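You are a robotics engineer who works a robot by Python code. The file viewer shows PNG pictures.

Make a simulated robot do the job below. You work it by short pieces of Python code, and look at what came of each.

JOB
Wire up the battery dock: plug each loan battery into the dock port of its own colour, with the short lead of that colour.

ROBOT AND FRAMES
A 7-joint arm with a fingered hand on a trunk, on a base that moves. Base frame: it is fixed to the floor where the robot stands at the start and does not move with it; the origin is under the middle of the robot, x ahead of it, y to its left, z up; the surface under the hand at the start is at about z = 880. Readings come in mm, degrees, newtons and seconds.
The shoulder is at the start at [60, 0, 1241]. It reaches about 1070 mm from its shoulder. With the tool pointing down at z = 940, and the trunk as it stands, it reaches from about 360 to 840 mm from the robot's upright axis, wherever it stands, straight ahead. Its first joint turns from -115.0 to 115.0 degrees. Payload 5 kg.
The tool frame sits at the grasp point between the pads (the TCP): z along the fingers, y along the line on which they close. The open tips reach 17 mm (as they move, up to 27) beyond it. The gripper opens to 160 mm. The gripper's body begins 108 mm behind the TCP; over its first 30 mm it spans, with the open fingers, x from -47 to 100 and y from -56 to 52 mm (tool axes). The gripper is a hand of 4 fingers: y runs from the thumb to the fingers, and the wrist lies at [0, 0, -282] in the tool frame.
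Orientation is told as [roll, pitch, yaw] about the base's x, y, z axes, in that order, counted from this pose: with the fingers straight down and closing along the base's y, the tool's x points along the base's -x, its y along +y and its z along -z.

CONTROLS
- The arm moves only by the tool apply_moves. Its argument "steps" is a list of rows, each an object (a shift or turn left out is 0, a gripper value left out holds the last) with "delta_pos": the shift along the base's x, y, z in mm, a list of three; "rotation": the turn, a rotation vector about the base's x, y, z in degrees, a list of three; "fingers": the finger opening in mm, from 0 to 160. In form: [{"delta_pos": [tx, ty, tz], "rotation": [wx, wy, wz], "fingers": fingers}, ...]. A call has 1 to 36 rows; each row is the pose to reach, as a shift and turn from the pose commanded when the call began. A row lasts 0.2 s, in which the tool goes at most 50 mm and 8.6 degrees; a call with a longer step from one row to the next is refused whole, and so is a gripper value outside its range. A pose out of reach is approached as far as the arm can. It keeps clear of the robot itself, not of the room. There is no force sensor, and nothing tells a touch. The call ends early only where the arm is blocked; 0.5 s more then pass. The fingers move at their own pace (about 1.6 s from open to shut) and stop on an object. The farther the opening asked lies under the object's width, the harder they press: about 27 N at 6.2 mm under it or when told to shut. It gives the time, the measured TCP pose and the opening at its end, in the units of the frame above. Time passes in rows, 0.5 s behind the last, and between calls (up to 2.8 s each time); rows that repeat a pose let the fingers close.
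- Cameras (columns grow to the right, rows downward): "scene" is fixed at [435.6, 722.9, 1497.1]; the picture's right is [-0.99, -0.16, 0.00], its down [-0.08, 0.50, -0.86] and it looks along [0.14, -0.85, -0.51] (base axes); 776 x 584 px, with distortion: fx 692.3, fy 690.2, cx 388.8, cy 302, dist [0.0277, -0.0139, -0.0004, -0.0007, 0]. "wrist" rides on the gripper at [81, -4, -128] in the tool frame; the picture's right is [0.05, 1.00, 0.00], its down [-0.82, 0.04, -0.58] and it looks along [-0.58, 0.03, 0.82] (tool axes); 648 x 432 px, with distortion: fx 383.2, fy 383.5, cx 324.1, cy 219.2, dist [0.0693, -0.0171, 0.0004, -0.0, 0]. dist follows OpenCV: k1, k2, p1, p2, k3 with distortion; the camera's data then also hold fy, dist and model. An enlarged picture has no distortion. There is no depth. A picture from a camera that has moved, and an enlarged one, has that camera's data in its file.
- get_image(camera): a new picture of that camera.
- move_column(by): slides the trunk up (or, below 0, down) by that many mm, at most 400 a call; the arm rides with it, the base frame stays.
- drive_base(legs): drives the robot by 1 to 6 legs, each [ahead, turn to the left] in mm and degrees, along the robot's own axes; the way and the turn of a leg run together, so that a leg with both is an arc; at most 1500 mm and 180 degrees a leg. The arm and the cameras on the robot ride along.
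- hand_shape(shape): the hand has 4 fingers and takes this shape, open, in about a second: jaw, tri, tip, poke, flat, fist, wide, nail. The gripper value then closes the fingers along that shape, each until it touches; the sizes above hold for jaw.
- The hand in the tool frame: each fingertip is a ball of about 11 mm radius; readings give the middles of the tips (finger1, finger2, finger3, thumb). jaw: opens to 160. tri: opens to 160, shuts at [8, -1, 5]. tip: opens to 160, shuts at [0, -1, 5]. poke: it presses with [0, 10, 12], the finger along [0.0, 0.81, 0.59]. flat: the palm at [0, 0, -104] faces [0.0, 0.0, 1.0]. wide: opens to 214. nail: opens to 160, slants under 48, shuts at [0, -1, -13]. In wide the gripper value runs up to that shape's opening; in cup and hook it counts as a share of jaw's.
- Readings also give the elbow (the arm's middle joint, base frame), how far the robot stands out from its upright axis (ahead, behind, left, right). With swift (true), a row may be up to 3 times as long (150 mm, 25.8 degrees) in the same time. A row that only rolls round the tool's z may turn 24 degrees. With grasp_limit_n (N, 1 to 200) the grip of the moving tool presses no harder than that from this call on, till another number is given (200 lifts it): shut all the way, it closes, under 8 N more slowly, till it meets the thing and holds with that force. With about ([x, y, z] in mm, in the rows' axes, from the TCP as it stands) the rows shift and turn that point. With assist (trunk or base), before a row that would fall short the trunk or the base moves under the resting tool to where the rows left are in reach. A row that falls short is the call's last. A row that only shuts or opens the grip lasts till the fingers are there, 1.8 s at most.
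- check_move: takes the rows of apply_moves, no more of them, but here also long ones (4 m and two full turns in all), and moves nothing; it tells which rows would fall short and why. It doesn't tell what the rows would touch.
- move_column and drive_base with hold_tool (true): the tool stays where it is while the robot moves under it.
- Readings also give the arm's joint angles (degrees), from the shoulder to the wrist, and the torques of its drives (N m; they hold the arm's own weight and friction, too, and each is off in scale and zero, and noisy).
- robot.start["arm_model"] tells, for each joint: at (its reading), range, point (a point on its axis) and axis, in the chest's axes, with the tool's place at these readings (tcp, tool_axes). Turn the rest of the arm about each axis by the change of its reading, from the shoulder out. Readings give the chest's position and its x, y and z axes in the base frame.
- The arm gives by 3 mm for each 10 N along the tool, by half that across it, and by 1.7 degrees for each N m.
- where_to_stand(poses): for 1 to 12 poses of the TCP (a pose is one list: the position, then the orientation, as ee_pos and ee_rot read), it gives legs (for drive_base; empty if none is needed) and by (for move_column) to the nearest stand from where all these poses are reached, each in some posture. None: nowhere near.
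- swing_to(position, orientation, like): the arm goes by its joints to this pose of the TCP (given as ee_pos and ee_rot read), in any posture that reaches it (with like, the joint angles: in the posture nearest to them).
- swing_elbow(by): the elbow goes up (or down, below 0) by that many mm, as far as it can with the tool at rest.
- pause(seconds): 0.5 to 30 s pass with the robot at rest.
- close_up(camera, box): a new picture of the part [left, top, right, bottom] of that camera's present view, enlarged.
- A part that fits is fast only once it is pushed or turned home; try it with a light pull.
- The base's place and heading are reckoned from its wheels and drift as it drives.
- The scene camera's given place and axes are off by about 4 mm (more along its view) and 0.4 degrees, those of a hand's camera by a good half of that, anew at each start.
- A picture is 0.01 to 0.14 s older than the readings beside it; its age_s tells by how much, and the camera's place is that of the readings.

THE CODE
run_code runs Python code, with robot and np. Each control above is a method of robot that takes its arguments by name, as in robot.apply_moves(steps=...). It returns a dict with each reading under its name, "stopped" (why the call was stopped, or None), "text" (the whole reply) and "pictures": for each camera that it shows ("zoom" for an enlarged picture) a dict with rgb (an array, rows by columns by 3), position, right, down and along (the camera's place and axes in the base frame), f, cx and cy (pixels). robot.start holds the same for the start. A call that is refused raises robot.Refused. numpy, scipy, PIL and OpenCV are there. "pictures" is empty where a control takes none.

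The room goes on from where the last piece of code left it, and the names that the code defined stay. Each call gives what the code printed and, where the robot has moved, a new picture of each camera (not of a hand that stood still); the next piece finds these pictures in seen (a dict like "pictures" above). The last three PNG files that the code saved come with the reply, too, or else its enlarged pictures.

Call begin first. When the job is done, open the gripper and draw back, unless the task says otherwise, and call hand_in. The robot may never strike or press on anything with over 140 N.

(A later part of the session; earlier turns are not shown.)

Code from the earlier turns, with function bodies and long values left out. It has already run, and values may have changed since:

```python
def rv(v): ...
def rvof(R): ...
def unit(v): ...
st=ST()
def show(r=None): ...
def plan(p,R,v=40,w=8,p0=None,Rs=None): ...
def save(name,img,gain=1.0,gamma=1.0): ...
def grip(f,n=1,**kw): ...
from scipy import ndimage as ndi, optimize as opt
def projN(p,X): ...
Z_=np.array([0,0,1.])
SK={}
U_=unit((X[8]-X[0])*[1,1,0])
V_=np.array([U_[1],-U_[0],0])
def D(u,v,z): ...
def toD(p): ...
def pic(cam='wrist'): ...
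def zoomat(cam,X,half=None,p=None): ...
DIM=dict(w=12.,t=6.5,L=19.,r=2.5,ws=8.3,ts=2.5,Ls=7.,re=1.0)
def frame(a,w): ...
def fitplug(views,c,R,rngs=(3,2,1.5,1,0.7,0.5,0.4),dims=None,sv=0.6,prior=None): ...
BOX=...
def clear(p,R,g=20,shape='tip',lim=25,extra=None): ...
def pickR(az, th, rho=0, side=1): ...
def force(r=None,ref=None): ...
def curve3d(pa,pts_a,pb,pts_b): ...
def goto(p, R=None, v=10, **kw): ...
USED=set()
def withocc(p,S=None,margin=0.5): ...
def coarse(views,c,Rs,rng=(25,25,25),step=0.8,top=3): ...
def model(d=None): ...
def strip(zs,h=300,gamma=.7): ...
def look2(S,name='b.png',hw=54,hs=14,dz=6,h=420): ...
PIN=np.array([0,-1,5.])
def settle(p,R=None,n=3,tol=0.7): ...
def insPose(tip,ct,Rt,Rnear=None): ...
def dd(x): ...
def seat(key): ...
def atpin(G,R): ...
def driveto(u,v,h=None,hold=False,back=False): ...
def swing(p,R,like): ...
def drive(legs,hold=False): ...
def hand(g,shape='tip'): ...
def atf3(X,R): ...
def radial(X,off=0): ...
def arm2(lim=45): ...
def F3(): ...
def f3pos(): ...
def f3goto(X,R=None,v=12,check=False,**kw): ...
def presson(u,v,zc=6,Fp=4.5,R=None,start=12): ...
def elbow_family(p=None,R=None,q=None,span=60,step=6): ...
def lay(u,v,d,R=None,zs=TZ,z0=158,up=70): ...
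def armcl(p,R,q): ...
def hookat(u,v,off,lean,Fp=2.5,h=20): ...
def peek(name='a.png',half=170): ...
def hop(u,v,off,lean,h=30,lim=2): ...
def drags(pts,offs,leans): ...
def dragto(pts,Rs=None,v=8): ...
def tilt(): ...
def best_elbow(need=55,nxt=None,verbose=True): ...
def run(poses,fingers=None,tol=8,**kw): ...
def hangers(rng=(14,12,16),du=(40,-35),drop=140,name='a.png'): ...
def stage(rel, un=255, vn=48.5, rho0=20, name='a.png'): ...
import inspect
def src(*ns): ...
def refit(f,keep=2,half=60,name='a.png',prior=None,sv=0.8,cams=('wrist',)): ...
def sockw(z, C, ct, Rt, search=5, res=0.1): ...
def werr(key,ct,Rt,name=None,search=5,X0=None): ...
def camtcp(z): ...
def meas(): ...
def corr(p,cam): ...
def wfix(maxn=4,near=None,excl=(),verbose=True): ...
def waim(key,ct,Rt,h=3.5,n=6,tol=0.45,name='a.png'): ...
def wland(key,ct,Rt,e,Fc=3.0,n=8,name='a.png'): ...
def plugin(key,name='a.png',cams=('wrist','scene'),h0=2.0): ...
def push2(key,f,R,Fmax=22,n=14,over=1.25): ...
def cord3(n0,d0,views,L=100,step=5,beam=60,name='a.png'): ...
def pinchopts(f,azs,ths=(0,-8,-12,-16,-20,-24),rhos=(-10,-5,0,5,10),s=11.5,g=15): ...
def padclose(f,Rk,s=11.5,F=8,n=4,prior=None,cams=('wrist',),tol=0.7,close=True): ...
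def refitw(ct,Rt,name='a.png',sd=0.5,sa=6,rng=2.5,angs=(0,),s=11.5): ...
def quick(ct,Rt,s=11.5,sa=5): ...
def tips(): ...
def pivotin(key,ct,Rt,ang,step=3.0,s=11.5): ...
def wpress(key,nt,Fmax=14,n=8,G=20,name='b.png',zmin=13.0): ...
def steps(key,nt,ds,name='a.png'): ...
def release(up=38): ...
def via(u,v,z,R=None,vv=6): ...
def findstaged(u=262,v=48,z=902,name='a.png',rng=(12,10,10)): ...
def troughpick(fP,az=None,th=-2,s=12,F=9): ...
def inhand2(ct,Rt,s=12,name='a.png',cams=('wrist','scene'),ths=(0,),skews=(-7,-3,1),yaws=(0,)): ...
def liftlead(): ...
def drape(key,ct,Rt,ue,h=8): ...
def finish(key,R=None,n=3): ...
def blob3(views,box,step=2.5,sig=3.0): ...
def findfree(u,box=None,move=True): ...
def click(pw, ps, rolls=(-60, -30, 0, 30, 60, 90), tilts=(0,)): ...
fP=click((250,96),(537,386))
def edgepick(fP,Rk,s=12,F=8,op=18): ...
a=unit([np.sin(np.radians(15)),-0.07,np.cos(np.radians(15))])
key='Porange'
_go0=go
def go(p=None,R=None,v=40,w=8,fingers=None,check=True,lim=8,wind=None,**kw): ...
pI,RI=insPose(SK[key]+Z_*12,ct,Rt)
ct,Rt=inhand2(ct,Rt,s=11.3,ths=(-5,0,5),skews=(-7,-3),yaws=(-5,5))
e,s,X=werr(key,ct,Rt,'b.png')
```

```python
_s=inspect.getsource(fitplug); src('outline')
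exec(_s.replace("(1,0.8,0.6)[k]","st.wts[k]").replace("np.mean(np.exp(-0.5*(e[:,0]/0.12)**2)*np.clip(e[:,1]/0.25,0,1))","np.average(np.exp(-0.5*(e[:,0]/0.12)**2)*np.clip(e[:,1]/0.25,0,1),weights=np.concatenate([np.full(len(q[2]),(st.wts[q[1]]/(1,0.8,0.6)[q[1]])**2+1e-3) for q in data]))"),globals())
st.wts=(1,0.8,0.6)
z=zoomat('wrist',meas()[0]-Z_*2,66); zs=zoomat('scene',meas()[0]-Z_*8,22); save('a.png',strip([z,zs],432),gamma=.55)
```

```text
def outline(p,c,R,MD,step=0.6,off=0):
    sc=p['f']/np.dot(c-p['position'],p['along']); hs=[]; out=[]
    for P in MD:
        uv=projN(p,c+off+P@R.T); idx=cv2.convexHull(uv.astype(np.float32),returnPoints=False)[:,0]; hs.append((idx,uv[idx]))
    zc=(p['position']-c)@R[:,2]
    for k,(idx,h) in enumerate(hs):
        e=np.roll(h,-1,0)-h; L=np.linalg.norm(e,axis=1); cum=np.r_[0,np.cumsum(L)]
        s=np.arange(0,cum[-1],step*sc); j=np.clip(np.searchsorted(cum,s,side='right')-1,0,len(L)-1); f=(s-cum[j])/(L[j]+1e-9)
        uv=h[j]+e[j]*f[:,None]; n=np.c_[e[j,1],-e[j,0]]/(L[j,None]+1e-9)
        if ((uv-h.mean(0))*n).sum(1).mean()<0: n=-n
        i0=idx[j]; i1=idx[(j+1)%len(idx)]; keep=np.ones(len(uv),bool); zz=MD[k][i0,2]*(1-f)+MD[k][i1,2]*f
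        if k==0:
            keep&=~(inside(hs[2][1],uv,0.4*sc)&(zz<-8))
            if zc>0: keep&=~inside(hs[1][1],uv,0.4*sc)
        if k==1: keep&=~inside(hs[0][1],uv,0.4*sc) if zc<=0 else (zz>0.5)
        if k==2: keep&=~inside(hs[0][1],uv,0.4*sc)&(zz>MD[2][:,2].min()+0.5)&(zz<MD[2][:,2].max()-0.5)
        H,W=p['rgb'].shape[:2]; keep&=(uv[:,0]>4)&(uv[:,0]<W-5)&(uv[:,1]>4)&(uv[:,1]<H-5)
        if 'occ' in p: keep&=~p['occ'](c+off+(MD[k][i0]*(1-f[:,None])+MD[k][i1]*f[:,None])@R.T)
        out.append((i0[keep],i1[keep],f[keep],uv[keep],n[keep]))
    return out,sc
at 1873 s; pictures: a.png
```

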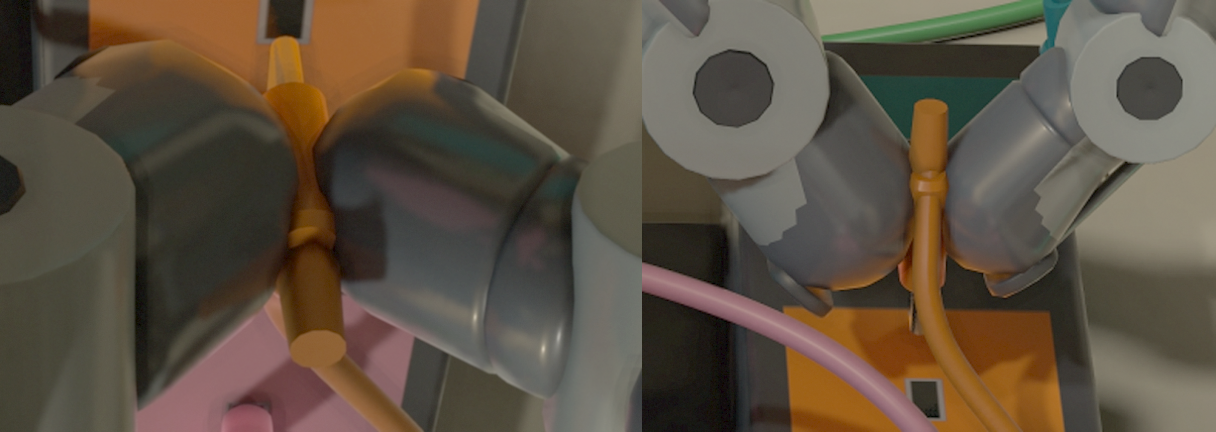

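```python
MD=model(DIM); ZR=MD[2][:,2].min(); print(ZR,z['rgb'].shape,zs['rgb'].shape)
def ptfit(ct,Rt,obs,so=0.8):
    pm,Rm=meas()
    def fn(x):
        c=pm+Rm@(ct+x[:3]); R=Rm@rv(x[3:6])@Rt; r=[]
        for p,X,uv in obs:
            o=x[6:9] if p['cam']=='scene' else 0; sc=p['f']/np.linalg.norm(c-p['position']); r.append((projN(p,c+o+R@X)[0]-uv)/sc/0.15)
        return np.r_[np.concatenate(r),x[:3]/3,x[3:5]/15,x[5]/1.5,x[6:9]/so]
    s=opt.least_squares(fn,np.zeros(9)); x=s.x; ct=ct+x[:3]; Rt=rv(x[3:6])@Rt; a=Rt[:,2]
    print('in hand',ct,'theta %.1f skew %.1f'%(np.degrees(np.arctan2(a[0],a[2])),np.degrees(np.arcsin(a[1]))),'w',Rt[:,0],'res',(s.fun[:-9]*0.15).round(2),x[6:9]); return ct,Rt
k=zs['rgb'].shape[0]/432; x0=int(z['rgb'].shape[1]*432/z['rgb'].shape[0]); kw=z['rgb'].shape[0]/432
Rt0=frame(Rt[:,2],[0.97,0.04,-0.24])
obs=[(z,[3.9,0,7.0],np.array([286,37])*kw),(z,[0,0,ZR],np.array([318,347])*kw),(z,[5.2,0,-0.2],np.array([295,83])*kw),(z,[5.2,0,-16.3],np.array([313,229])*kw),
     (zs,[0,0,ZR],np.array([931-x0,105])*k),(zs,[-3.9,0,7.0],np.array([917-x0,333])*k)]
ct,Rt=ptfit(ct,Rt0,obs)
e,s,X=werr(key,ct,Rt,'b.png'); print(dd(e),s,dd(X-SK[key]))
```

```text
-25.7 (436, 648, 3) (584, 776, 3)
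in hand [ 1.02 -3.05 15.3 ] theta 14.4 skew -6.6 w [ 0.97  0.06 -0.24] res [-0.02  0.26  0.05  0.49 -0.03  0.07  0.03 -0.79 -0.07  0.36  0.04 -0.35] [-0.91  0.03  0.46]
[-1.02  1.45 11.47] 2.910243272781372 [-1.1  1.1  0. ]
at 1873 s; pictures: b.png
```

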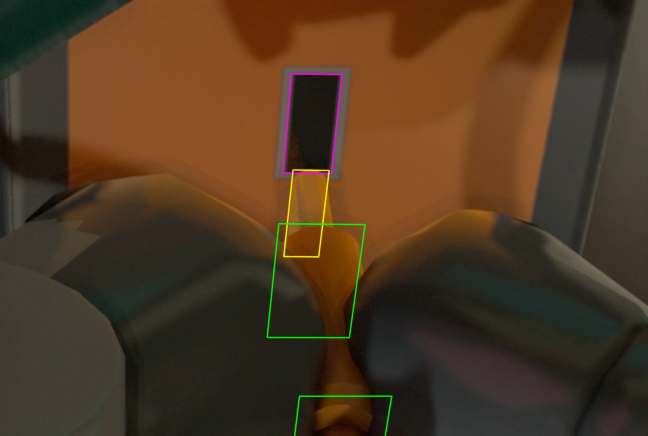

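```python
tipt=ct+7.2*Rt[:,2]; Rb=frame(unit(Rt[:,2]+[0,0.03,0]),Rt[:,0]); cb=tipt-7.2*Rb[:,2]
e=waim(key,cb,Rb,h=3.0,tol=0.45,name=None)
e=wland(key,cb,Rb,e,Fc=2.5); look2(SK[key],dz=5,hs=14)
```

```text
aim [-1.67  1.13  9.3 ] 3.0
  aim [-0.02 -0.81 -0.28] 2.0
  aim [ 1.01  0.21 -0.45] 2.3
  aim [ 1.3  -1.23 -1.13] 2.1
  aim [0.16 0.12 0.29] 2.2
  land [-0.    0.06  2.09] F [-0.3 -0.1 -0.8] 2.0
  land [-0.47  0.29  1.32] F [-0.3 -0.  -0.4] 1.9
  land [ 0.8   0.31 -0.24] F [-1.2  0.4 -1.1] 1.6
  land [ 0.76 -0.24 -1.33] F [-0.3  1.   0.2] 0.6
  land [ 1.41  0.03 -1.72] F [-0.4  0.7  1.4] 0.5
  land [ 1.34  0.12 -1.97] F [ 0.3 -0.3  4.2] 0.5
at 1880 s; pictures: scene, wrist, a.png, b.png
```

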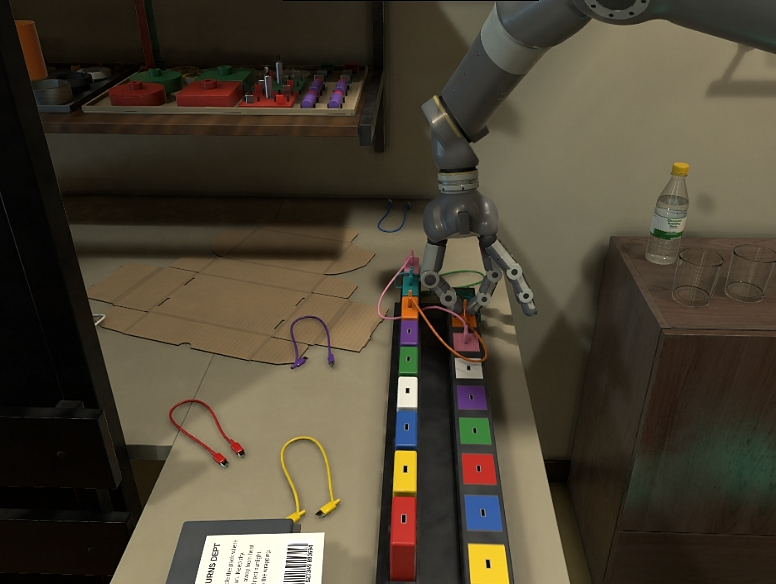

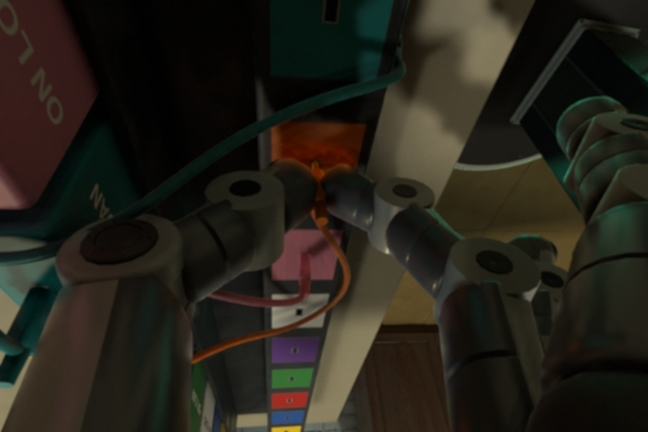

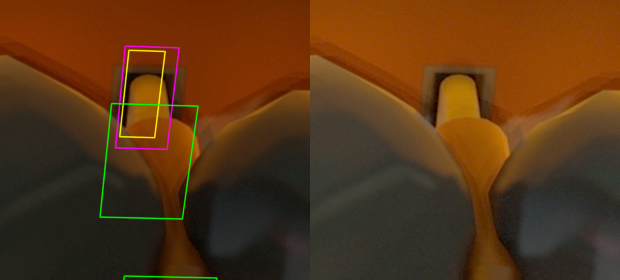

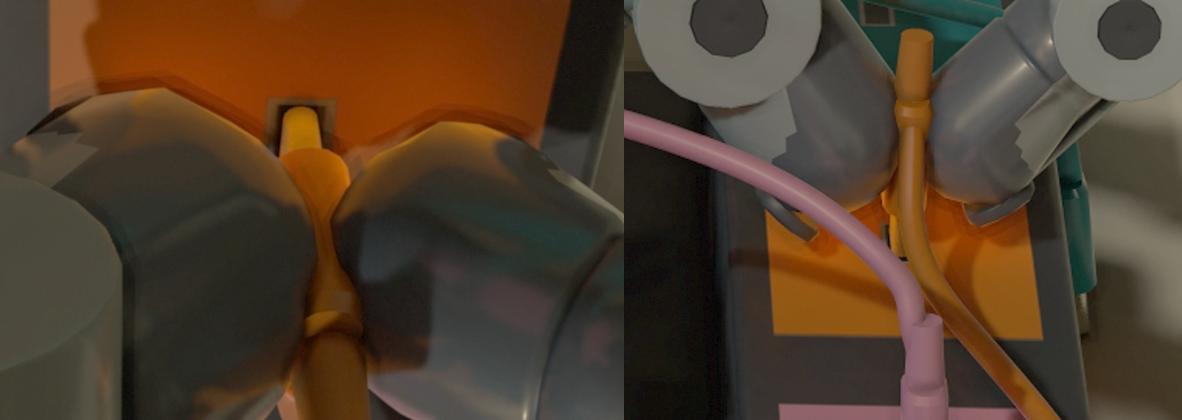

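```python
def pivot2(key,nt,Rn,n=4):
    piv=st.p+st.R@nt; R1=st.R; w=rvof(Rn@meas()[1].T); w[2]=0; p1=st.p.copy(); print('pivot by',dd(w))
    for i in range(1,n+1):
        Q=rv(w*i/n); run([(piv+Q@(p1-piv),Q@R1)],tol=14); pm,Rm=meas(); print('  ',dd(pm+Rm@nt-SK[key]).round(1),dd(force(ref=st.ref)).round(1))
nt=ct-11*Rt[:,2]
wpress(key,nt,Fmax=8,n=3,G=15,name=None)
pivot2(key,nt,pickR(279,-3,2))
st.ref=st.last
wpress(key,nt,Fmax=10,n=6,G=20,zmin=12); print(tips()); look2(SK[key],dz=5,hs=14,name='a.png')
```

```text
press pinch-S [-2.6  0.9 16. ] F [-0.  -0.1  4.5] 1.4
  press pinch-S [-2.7  0.8 15.9] F [-0.2  1.6  5.9] 1.4
  press pinch-S [-2.3  0.7 15.4] F [ 1.   0.6 12.1] 1.4
pivot by [ -2.67 -11.04   0.  ]
   [-2.7  1.4 14.5] [ 0.6 -0.6 11.7]
   [-0.8  0.1 14.6] [1.  0.1 9.3]
   [-1.2  1.5 13.7] [ 2.2 -0.7  8.1]
   [-1.6  1.  13.2] [3.  0.1 8.9]
  press pinch-S [-1.3  0.4 13.2] F [ 0.7 -0.8  3.2] 1.5
  press pinch-S [-0.8  0.6 13.4] F [-1.3  0.1  4.7] 1.6
  press pinch-S [-1.2  0.5 13.3] F [ 1.4 -0.6  7.7] 2.1
  press pinch-S [-1.3  0.7 13.2] F [ 1.7 -1.3 10.4] 2.3
[[-234.6  -94.9  936.5]
 [-201.4  -10.8  933.7]
 [-175.2  -95.8  940.6]
 [-200.6    9.9  936.4]]
at 1889 s; pictures: scene, wrist, b.png, a.png
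```

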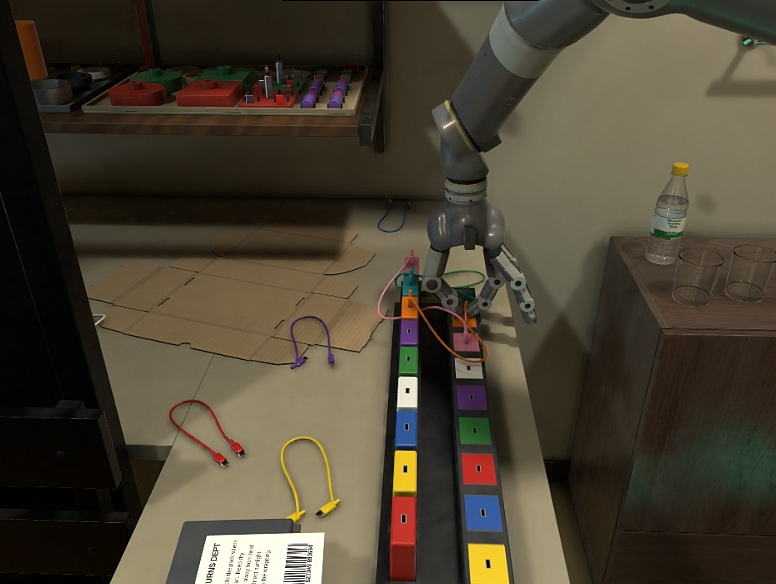

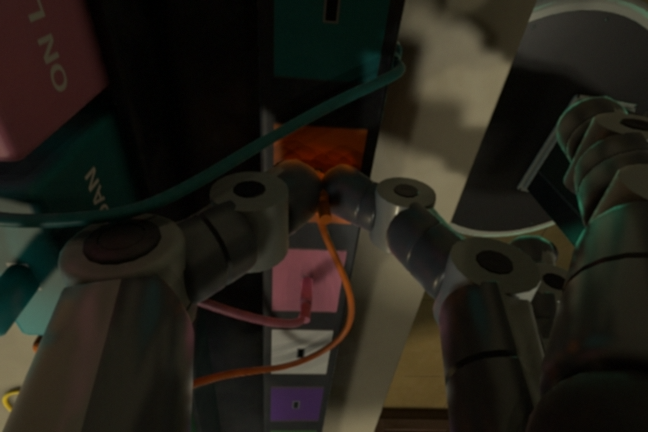

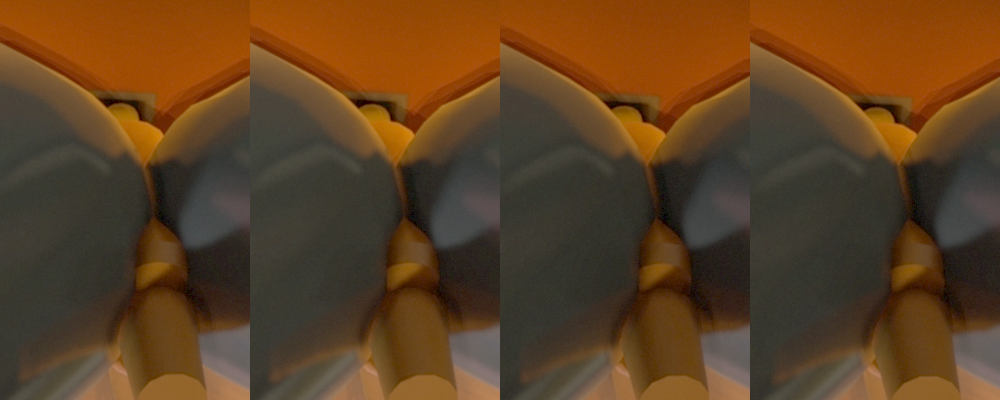

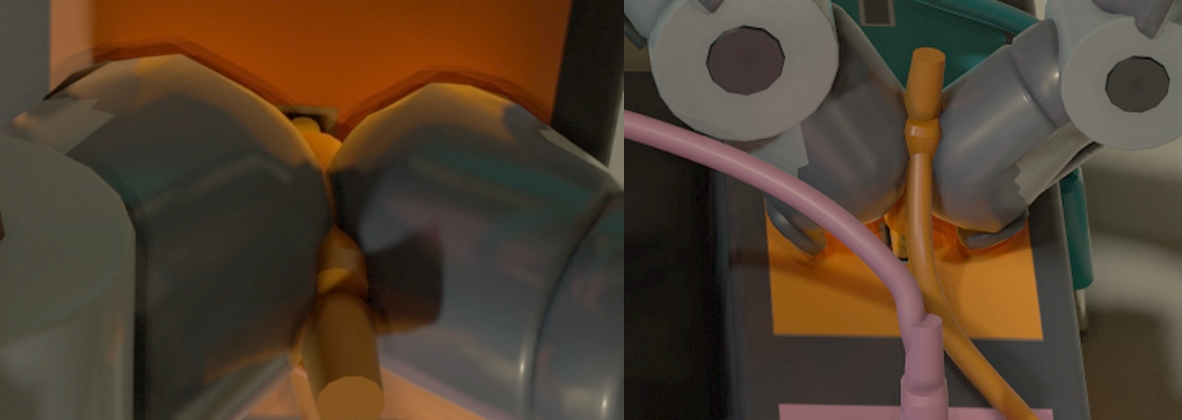

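```python
release(55); f=plugin(key)
go(D(-190,-30,1130),v=20); st.nowind=False; go(D(-190,-10,1130),pickR(187,0,0),v=20); st.nowind=True; show()
go(D(-196,0,1010),v=20)
```

```text
cmd-meas [-2.11  3.69 -5.8 ]
Porange showing 3.6 lean u,v [-3.7 -6.2] rear [-1.65 -2.68 19.94] score 0.62
t 1897.4 pos [460.9, -201.3, 1127.6] rot [-0.1, 0.0, 7.0] gap 18.6 stop None
  q [-28.5, 68.6, -83.1, 104.3, 42.6, 93.6, 163.5] elbow [303.2, 156.0, 1475.0] base [-92.8, 10.5, 1.0] chest [-92.7, 10.8, 1338.3] out [610.0, 302.0, 345.0, 345.0]
at 1899 s; pictures: scene, wrist, a.png
```

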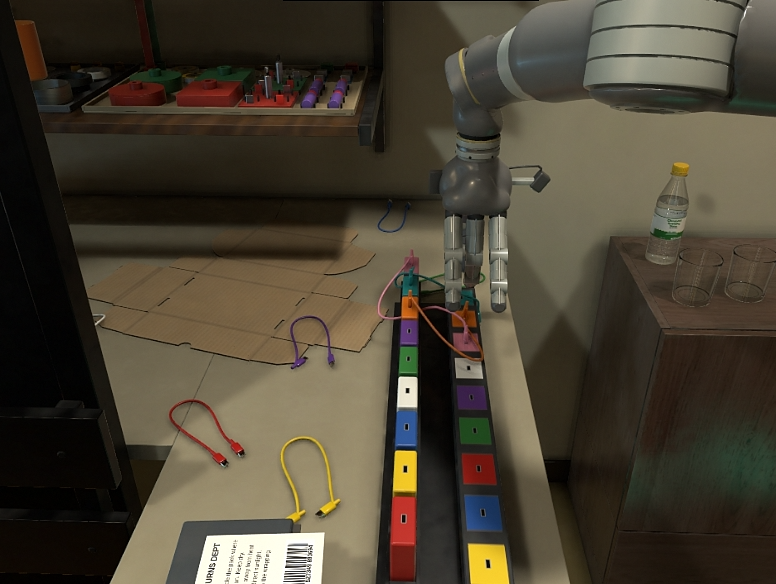

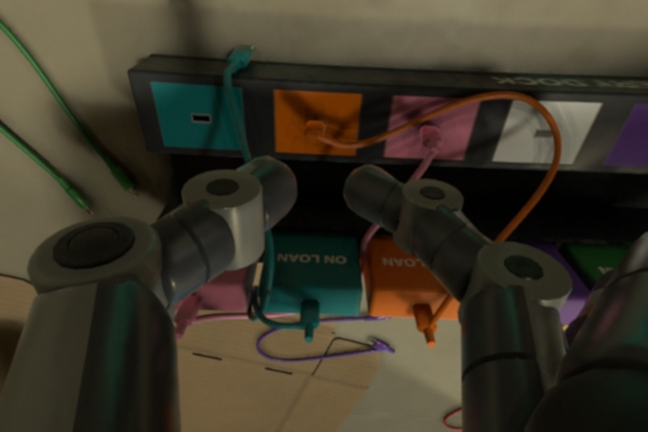

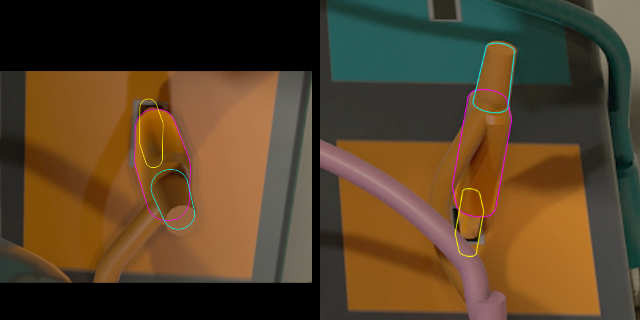

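```python
f=plugin(key,name=None)
for i in range(2):
    push2(key,f,pickR(187,0,0),Fmax=28,over=0.9,n=16); run(plan(st.p+Z_*25,st.R,v=15)); f=plugin(key)
    if f['c'][2]-SK[key][2]<0.6: break
```

```text
wfix: no socket
Porange showing 5.2 lean u,v [ 7.8 -4.7] rear [ 2.35 -2.32 21.46] score 0.43
wfix: no socket
wfix: no socket
[ 0.7 -0.6  0.1] [(36.9, 0, 0, 0), (35.6, 4, 1, -1), (34.4, 3, -1, 0), (33.8, 2, -2, 1), (33.6, 4, -1, 0), (33.9, 6, -2, 1), (32.5, 7, -3, 1), (32.1, 10, -3, 1), (32.1, 12, -5, 1), (31.3, 16, -6, 1), (31.0, 18, -5, 1), (30.8, 20, -7, 2), (31.1, 22, -7, 2), (30.9, 27, -6, 0), (30.7, 31, -6, 0)]
wfix: no socket
Porange showing 4.6 lean u,v [-6.1  0.4] rear [-2.84 -0.06 21.02] score 0.49
wfix: no socket
wfix: no socket
wfix: no socket
[-0.6  0.1  0.2] [(37.5, 0, 0, 0), (36.0, 0, 0, 0), (34.7, 1, 0, 0), (32.6, 3, -1, 0), (32.6, 4, -2, 1), (33.7, 6, -3, 1), (33.4, 11, -2, -1), (33.3, 11, -3, 0), (33.2, 15, -4, 0), (32.8, 15, -5, 1), (32.0, 18, -4, 1), (31.7, 21, -5, 1), (31.1, 26, -3, 0), (31.2, 27, -4, -1), (30.8, 32, -4, -1)]
wfix: no socket
Porange showing 3.3 lean u,v [-9.3 -1.6] rear [-3.76 -0.5  19.61] score 0.58
at 1933 s; pictures: scene, wrist, a.png
```

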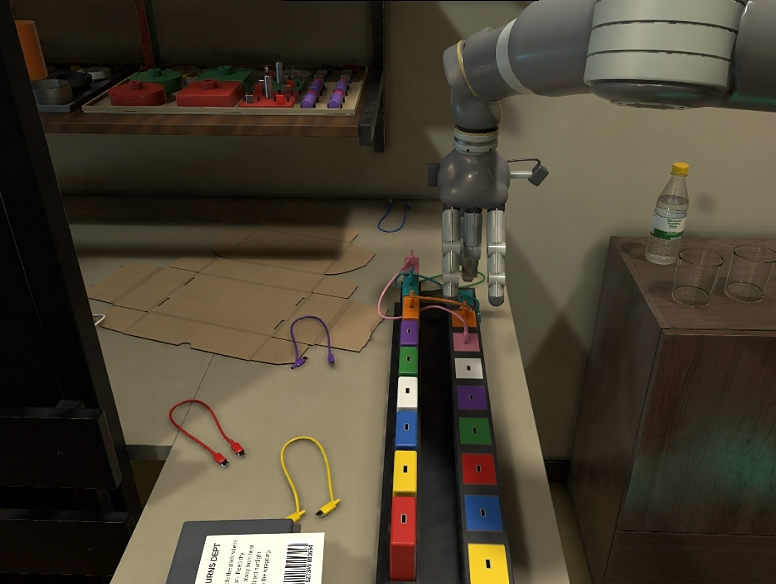

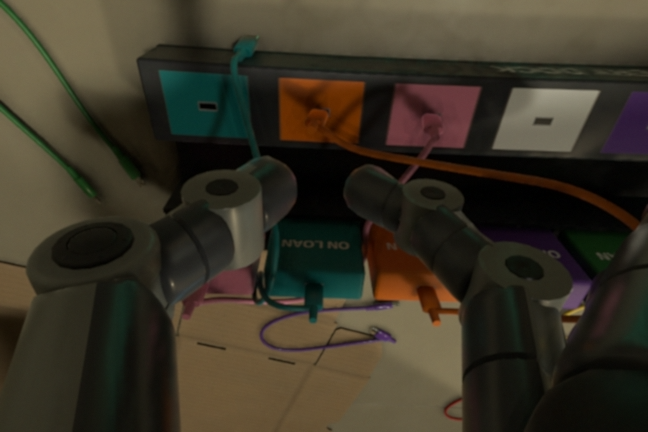

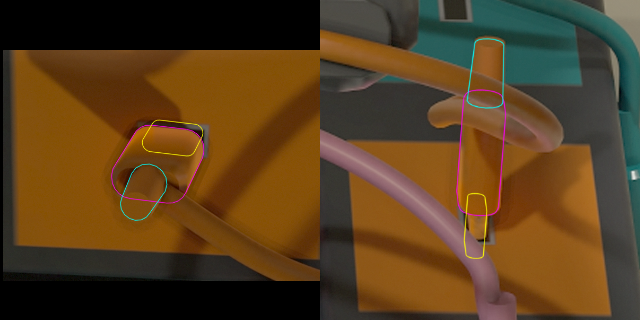

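```python
print(tips())
run(plan(st.p-U_*45+Z_*5,st.R,v=8)); z1=pic('wrist'); s1=zoomat('scene',D(-130,30,980),60)
save('a.png',strip([z1,s1],380),gamma=.6)
```

```text
[[ -72.1  -29.6 1030.4]
 [-177.1    0.3 1009.3]
 [ -72.9   30.  1030.2]
 [-218.4    0.1 1012.5]]
at 1935 s; pictures: scene, wrist, a.png
```

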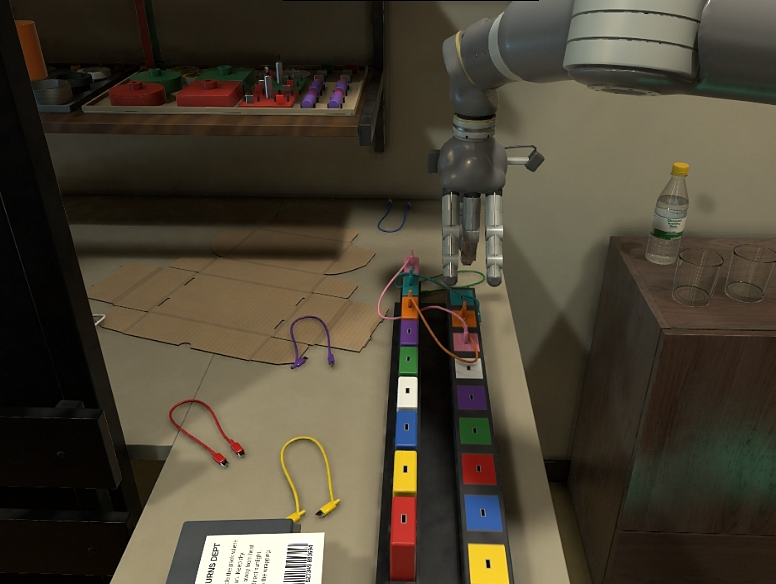

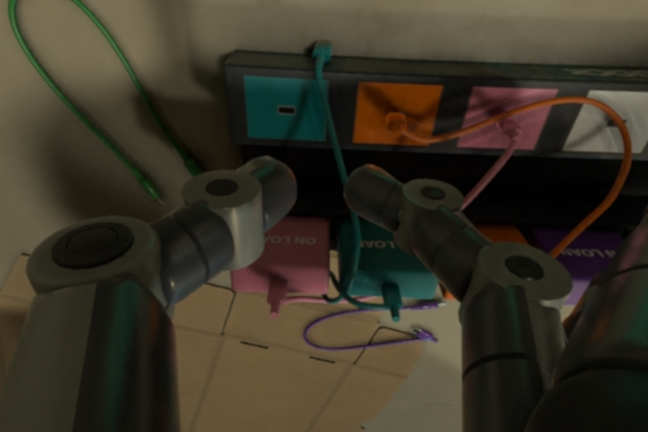

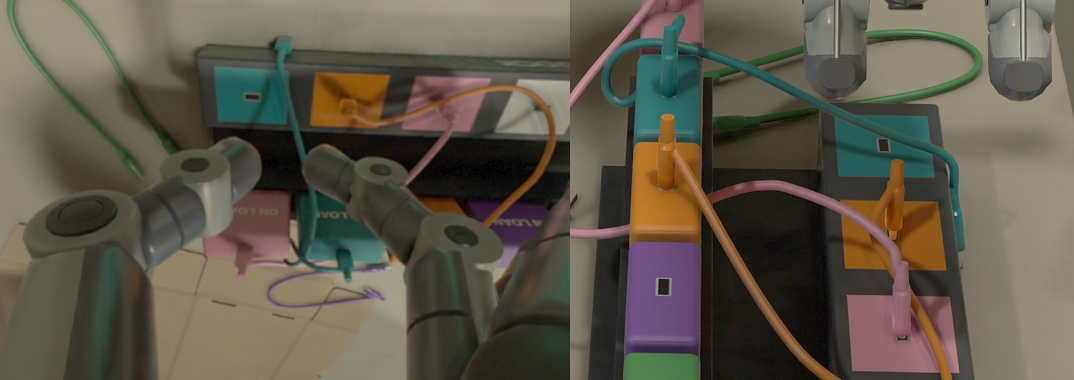

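```python
(USED.discard('Pteal') if isinstance(USED,set) else USED.remove('Pteal')); BOX.pop('plPteal',None)
go(D(-215,-25,1040),pickR(187,0,5),v=12); go(D(-170,-25,1040),v=12,fingers=60)
f=plugin('Porange',name='a.png'); st.col='pink'; g=plugin('Ppink',name='b.png'); st.col='orange'
```

```text
Porange showing 3.5 lean u,v [-7.3 -1.2] rear [-2.56 -0.56 19.82] score 0.56
Ppink showing 1.1 lean u,v [-6.1  2.3] rear [-2.23  0.82 17.5 ] score 0.54
at 1937 s; pictures: scene, wrist, a.png, b.png
```

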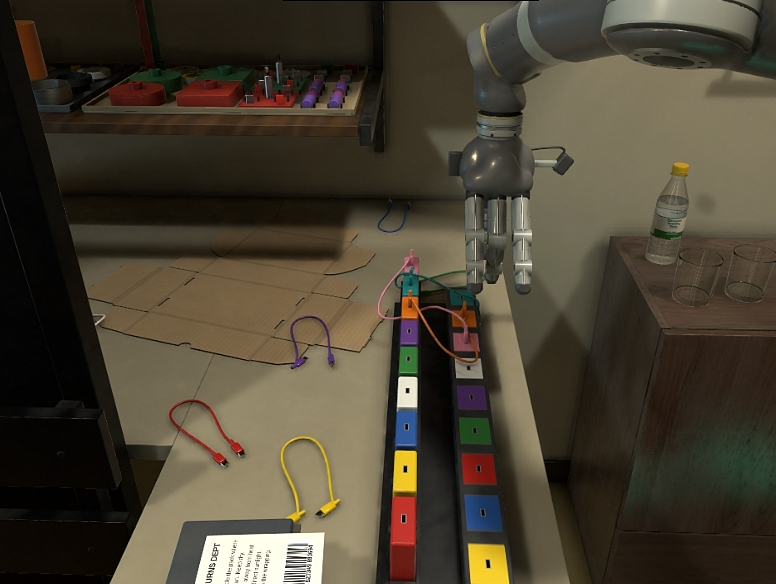

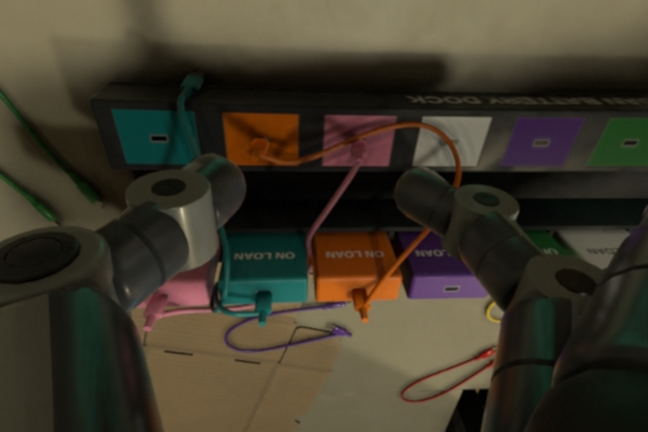

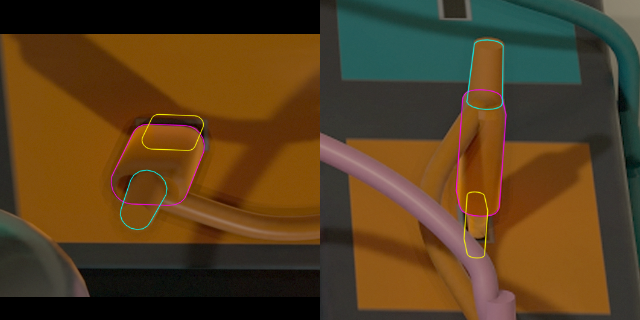

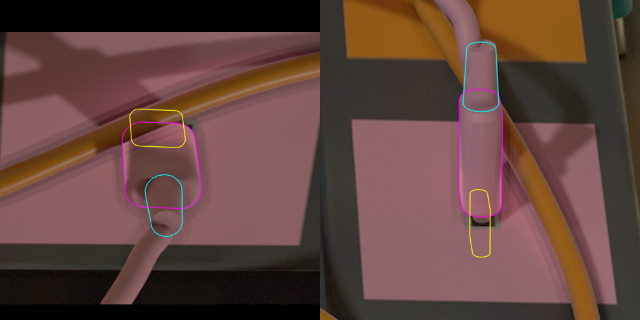

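```python
def seenoff(f):
    # shift of the plug as the wrist camera sees it now against its known place
    V=[withocc(zoomat('wrist',f['c']-8*f['R'][:,2],54),margin=0)]; V[0]['sv']=0.01; r=unit(f['c']-V[0]['position'])
    pr=lambda cc,RR: np.r_[(cc-f['c'])@r/0.1,rvof(RR@f['R'].T)/0.3]
    _,c,R=coarse(V,f['c'],[f['R']],(3,3,1),step=0.5,top=1)[0]; c=c-r*((c-f['c'])@r)
    g=max([fitplug(V,cc,f['R'],rngs=(1.2,.8,.5,.4),prior=pr) for cc in (c,f['c'])],key=lambda g:g['score'])
    return g['c']-f['c'],g['score']
def push3(key,f,R=None,Fmax=27,n=17,over=1.0,back=(-25,0),up=25):
    R=pickR(187,0,5) if R is None else R
    S=SK[key]; rear=f['c']-16.5*f['R'][:,2]; lat=np.r_[-f['R'][:2,2]*21,0]; p=rear+Z_*13-R@PIN
    grip(20,1); goto(p+Z_*25,R,v=15,check=False); goto(p+Z_*4,R,v=10,check=False)
    for i in range(3):
        o,s=seenoff(f); e=p+Z_*3+(o if s>0.25 else 0)-meas()[0]
        if np.linalg.norm(e[:2])<0.7 and abs(e[2])<2: break
        run(plan(st.p+e*0.8,R,v=6),tol=12)
    print('  centre',dd(e).round(1),dd(o).round(1),'%.2f'%s)
    grip(3,2,grasp_limit_n=25); ref=st.last; off=meas()[0]-st.p; log=[]; sh=0
    for i in range(n):
        d=-1.5*Z_
        if log and log[-1][1]>=3 and sh<2: d=-0.6*Z_-lat*over/2; sh+=1
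        run([(st.p+d,st.R)],tol=16); F=dd(force(ref=ref)); log.append((round(float(meas()[0][2]-S[2]),1),round(float(F[2])),round(float(F[0])),round(float(F[1]))))
        if F[2]>Fmax: break
    print('  ',log)
    run([(st.p+Z_*(meas()[0]-off-st.p)[2]-Z_*0.5,st.R)],tol=20); grip(18,1); run(plan(st.p+Z_*20,st.R,v=10),tol=20)
    run(plan(st.p+Z_*up+U_*back[0]+V_*back[1],st.R,v=10),tol=20); run(plan(st.p+Z_*15,st.R,v=10))
push3('Porange',f); grip(50,1); f=plugin('Porange')
```

```text
centre [-0.2  0.6  0.2] [-1.3  0.4  0.1] 0.65
   [(40.2, 1, 0, -1), (38.6, 0, 0, 0), (38.3, 6, 1, -1), (37.0, 4, 0, 0), (37.1, 4, 0, 0), (36.7, 10, 2, -1), (36.3, 10, 2, 0), (35.6, 11, 4, -1), (33.5, 10, 3, -1), (33.2, 15, 3, -2), (32.4, 17, 3, -2), (33.4, 17, 1, -1), (32.8, 22, 3, -3), (32.6, 23, 2, -2), (32.4, 30, 4, -4)]
Porange showing 0.2 lean u,v [0.4 1.3] rear [ 0.08  0.15 16.66] score 0.55
at 1958 s; pictures: scene, wrist, a.png
```

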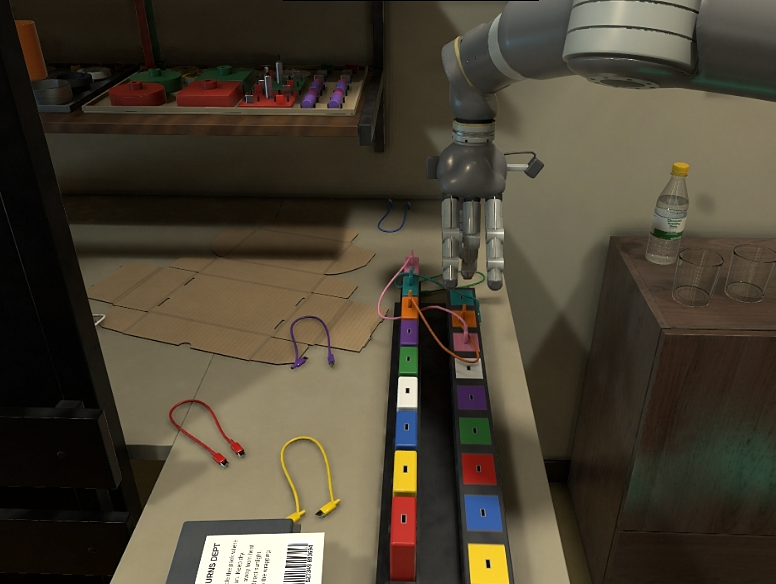

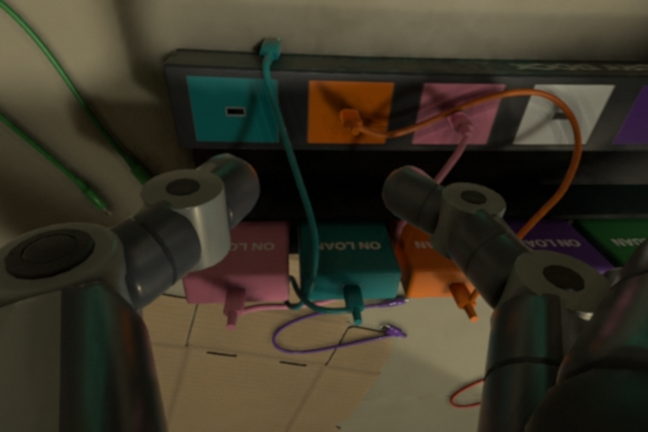

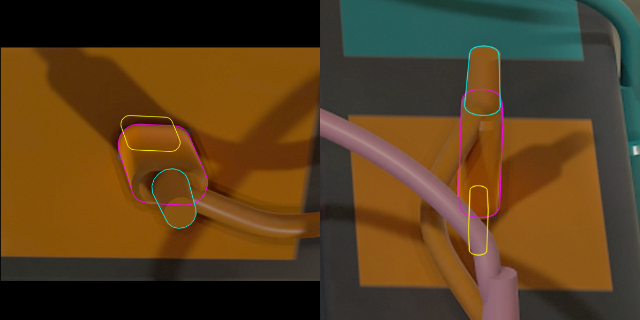

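```python
seat('Porange'); st.col='pink'
go(D(-135,-5,1030),v=15); g=plugin('Ppink',name=None); push3('Ppink',g,back=(0,0)); grip(50,1); g=plugin('Ppink',name='a.png')
```

```text
Ppink showing 1.2 lean u,v [-5.9  2.5] rear [-2.11  0.87 17.61] score 0.55
  centre [-0.2  0.3 -0.8] [-0.6  0.3  0.1] 0.54
   [(38.2, 2, -1, 1), (38.0, 5, -1, 1), (37.6, 5, -1, 2), (37.5, 6, -2, 2), (36.4, 9, -1, 2), (35.5, 11, 0, 2), (35.4, 9, -1, 3), (35.1, 16, 0, 2), (34.3, 20, 2, 2), (34.2, 17, 1, 3), (33.0, 23, 1, 3), (33.0, 26, 3, 2), (32.8, 26, 1, 4), (32.7, 30, 1, 3)]
Ppink showing 0.1 lean u,v [0.2 3.4] rear [ 0.26  1.12 16.56] score 0.53
at 1978 s; pictures: scene, wrist, a.png
```

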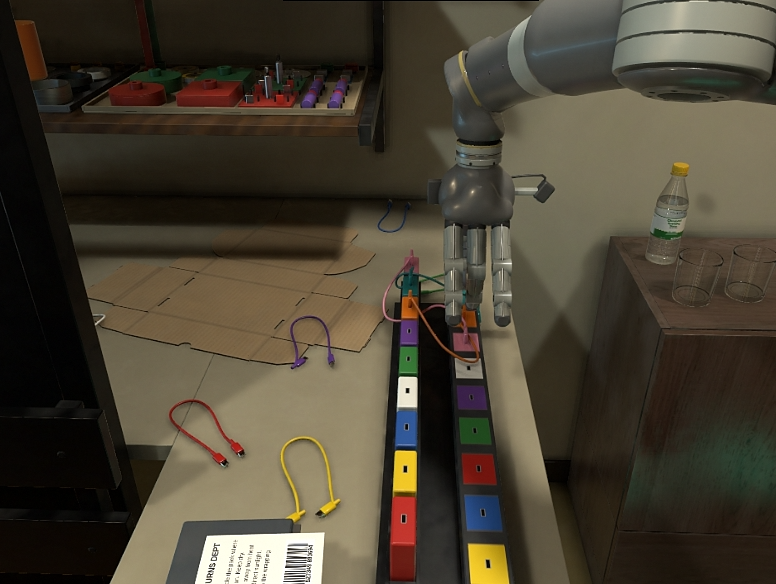

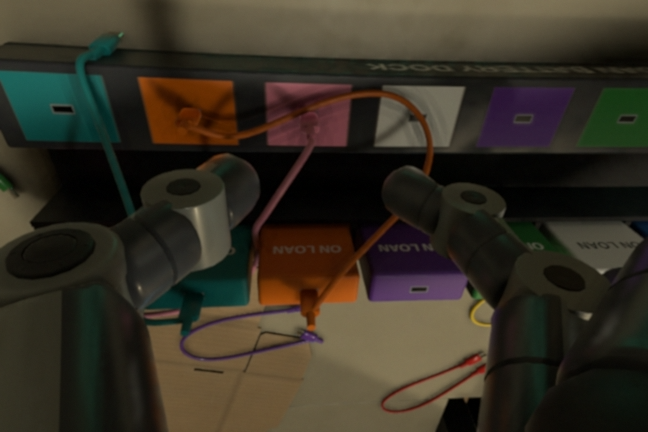

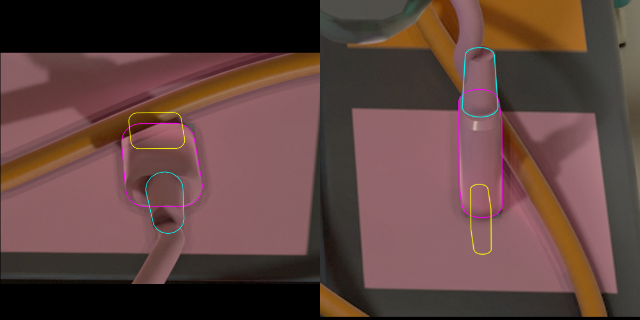

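```python
go(D(-200,40,1090),pickR(187,0,0),v=20,fingers=110)
for c in ('teal','pink','orange'):
    st.col=c; plugin('B'+c,name=None)
st.col='teal'
go(D(-250,-70,1010),pickR(187,-15,0),v=20)
save('a.png',strip([zoomat('wrist',D(-245,-20,915),110),zoomat('scene',D(-245,30,950),50)],420),gamma=.55)
```

```text
Bteal showing -0.3 lean u,v [ 0.2 -0.2] rear [ 0.1  -0.27 16.18] score 0.57
Bpink showing 0.3 lean u,v [-0.8  0.7] rear [-0.2  -0.33 16.75] score 0.50
Borange showing -0.4 lean u,v [0.1 0.1] rear [-0.39  0.08 16.14] score 0.61
at 1981 s; pictures: scene, wrist, a.png
```

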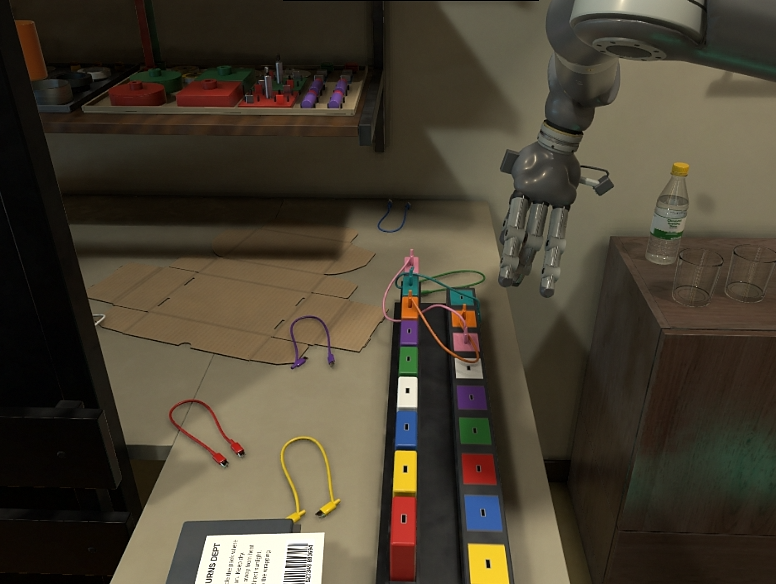

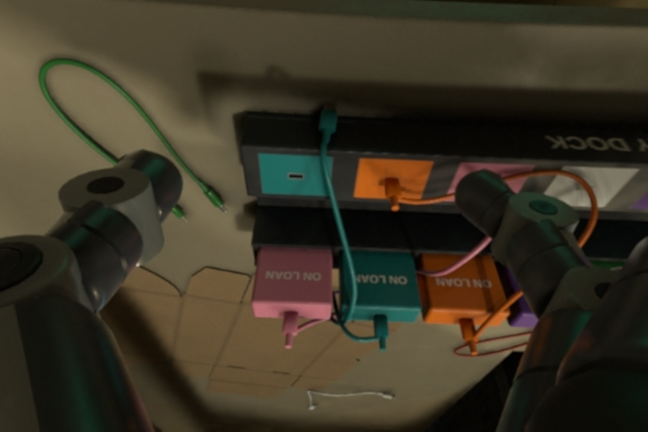

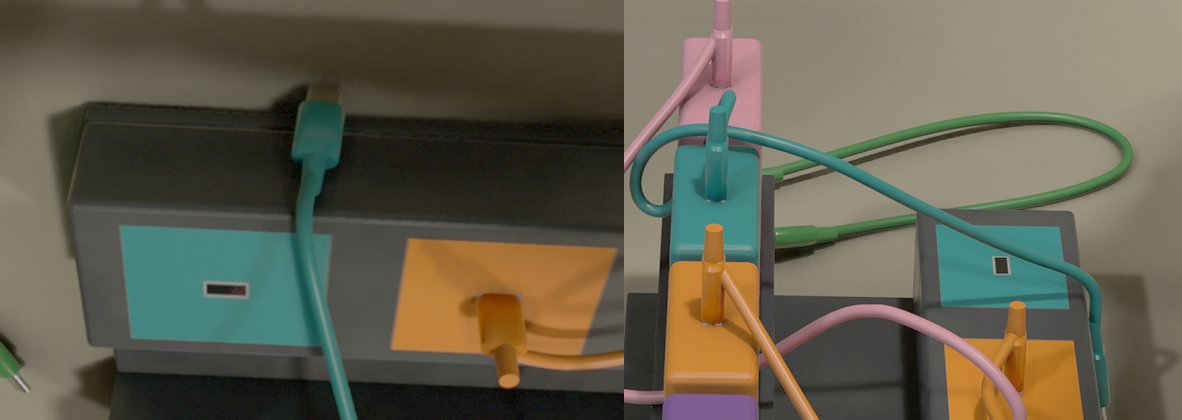

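```python
fP=click((329,123),(478,314),rolls=(-20,0,20),tilts=(-10,0,10))
neck=fP['c']-16.5*fP['R'][:,2]
Vc=[withocc(zoomat('wrist',D(-238,10,950),190)),withocc(zoomat('scene',D(-238,30,950),50))]
P=cord3(neck,Z_,Vc,L=120,step=4,name='b.png'); print(np.array([toD(x) for x in P])[::2].round(1))
```

```text
[-244.07  -27.78  900.83] [1.15, 1.15]
plug c [-243.33  -27.86  891.34] a [ 0.09 -0.17 -0.98] w [0.91 0.41 0.01] score 0.35 offs [-0.01 -0.09  0.12]
[[-244.8  -25.1  907.5]
 [-245.4  -26.5  915.4]
 [-246.1  -26.2  923.2]
 [-246.5  -22.5  930. ]
 [-246.6  -16.1  934.7]
 [-246.7   -9.1  938.4]
 [-246.5   -1.8  941.7]
 [-245.3    5.6  944.3]
 [-242.1   12.7  945.5]
 [-236.9   18.7  945.5]
 [-229.9   21.8  945.8]
 [-222.1   21.   946.4]
 [-214.4   18.8  946.8]
 [-206.8   16.5  947.5]
 [-199.4   13.8  948.9]
 [-192.3   10.8  950.8]]
at 1981 s; pictures: a.png, b.png
```

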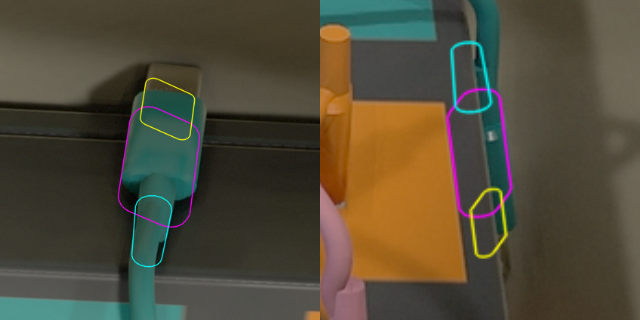

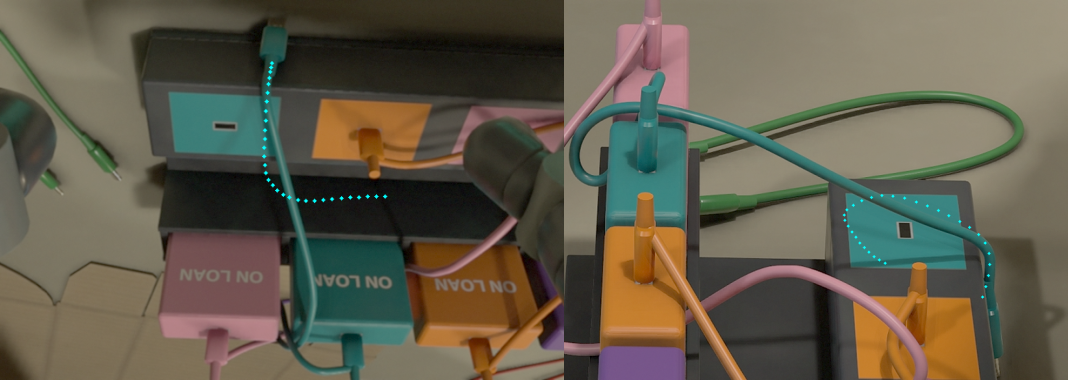

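```python
def man3(V,A,B,h=380):
    ka=V[0]['rgb'].shape[0]/h; kb=V[1]['rgb'].shape[0]/h; x0=int(V[0]['rgb'].shape[1]/ka)
    C=curve3d(V[0],np.array(A)*ka,V[1],(np.array(B)-[x0,0])*kb); print(np.array([toD(x) for x in C]).round(1)); return C
C=man3(Vc,[(275,27),(270,62),(265,90),(272,130),(285,180),(300,235),(313,290)],[(998,360),(994,320),(989,290),(990,250),(970,230),(900,203),(800,150),(700,113),(640,106)])
```

```text
[[-243.9  -30.5  888.2]
 [-245.8  -26.9  909.1]
 [-247.6  -24.8  925.3]
 [-243.9  -12.4  936. ]
 [-237.1    6.   947.6]
 [-229.1   25.2  962.8]
 [-221.5   47.6  977.6]]
at 1981 s; pictures: none, as the robot has not moved
```

```python
BOX['dock']=[(-302,302),(-26,26),(880,921.2)]
G=D(-238,4,946.5); R1=pickR(203,-28,14); R2=pickR(200,16,15); G2=D(-240,0,936)
print(clear(atpin(G,R1),R1,16,'tip',15),clear(atpin(G2,R2),R2,3,'tip',15))
go(atpin(G,R1)-R1[:,2]*50,R1,v=15,fingers=16); grip(16,1); goto(atpin(G,R1)-R1[:,2]*14,R1,v=8,check=False); settle(atpin(G,R1),n=2); z1=zoomat('wrist',G,90)
save('a.png',z1['rgb'],gamma=.55)
```

```text
[(9.0, 'finger', 'plPorange'), (9.6, 'thumb', 'dock')] [(0.5, 'thumb', 'dock'), (6.8, 'finger', 'dock'), (8.4, 'finger', 'plPorange')]
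at 1986 s; pictures: scene, wrist, a.png
```

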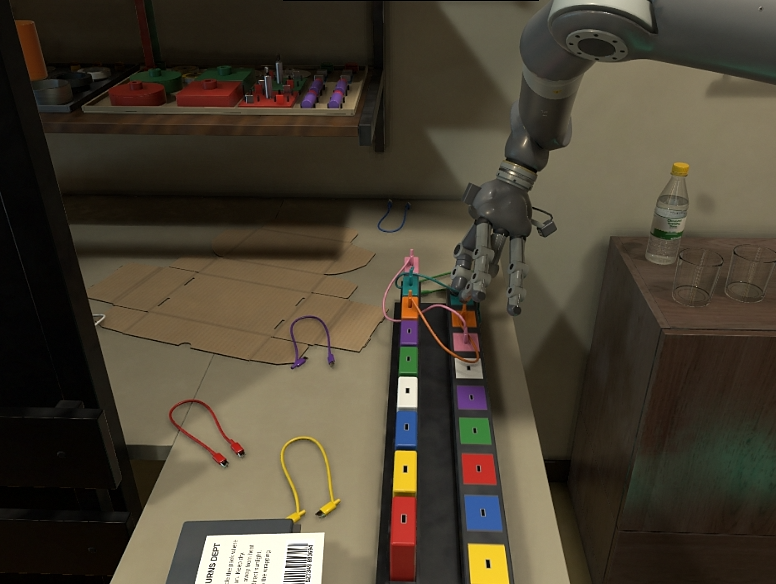

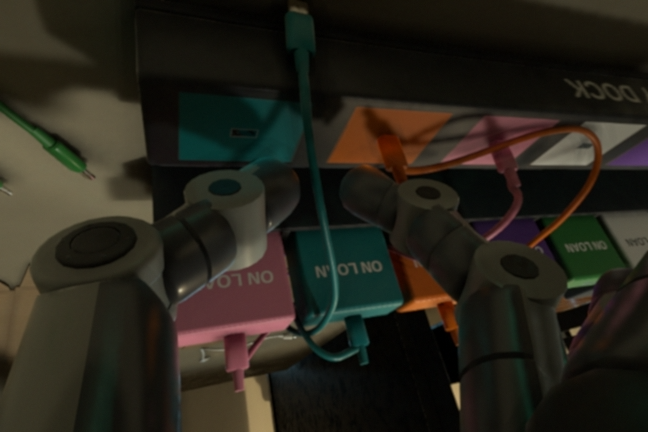

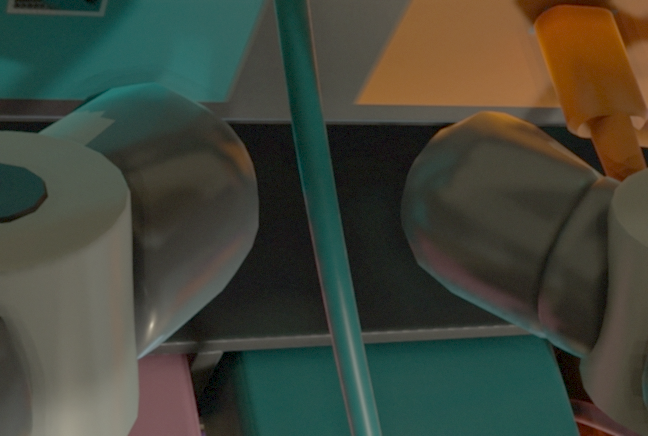

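```python
r=grip(0,2,grasp_limit_n=6); print(r['finger_gap']); off=st.p-meas()[0]
R2=pickR(200,16,11)
for t in np.linspace(0,1,9)[1:]:
    Rq=rv(rvof(R2@R1.T)*t)@R1; Gq=G+(G2+Z_*1-G)*t**2-V_*3*np.sin(np.pi*t); run([(atpin(Gq,Rq)+off,Rq)],tol=12)
print(tips()); save('a.png',strip([pic('wrist'),zoomat('scene',D(-245,-20,925),40)],400),gamma=.55)
```

```text
0.0
[[-157.   -46.3  967.8]
 [-231.1   -1.1  939.7]
 [-137.3    8.7  955.1]
 [-252.7    4.7  938.2]]
at 1996 s; pictures: scene, wrist, a.png
```

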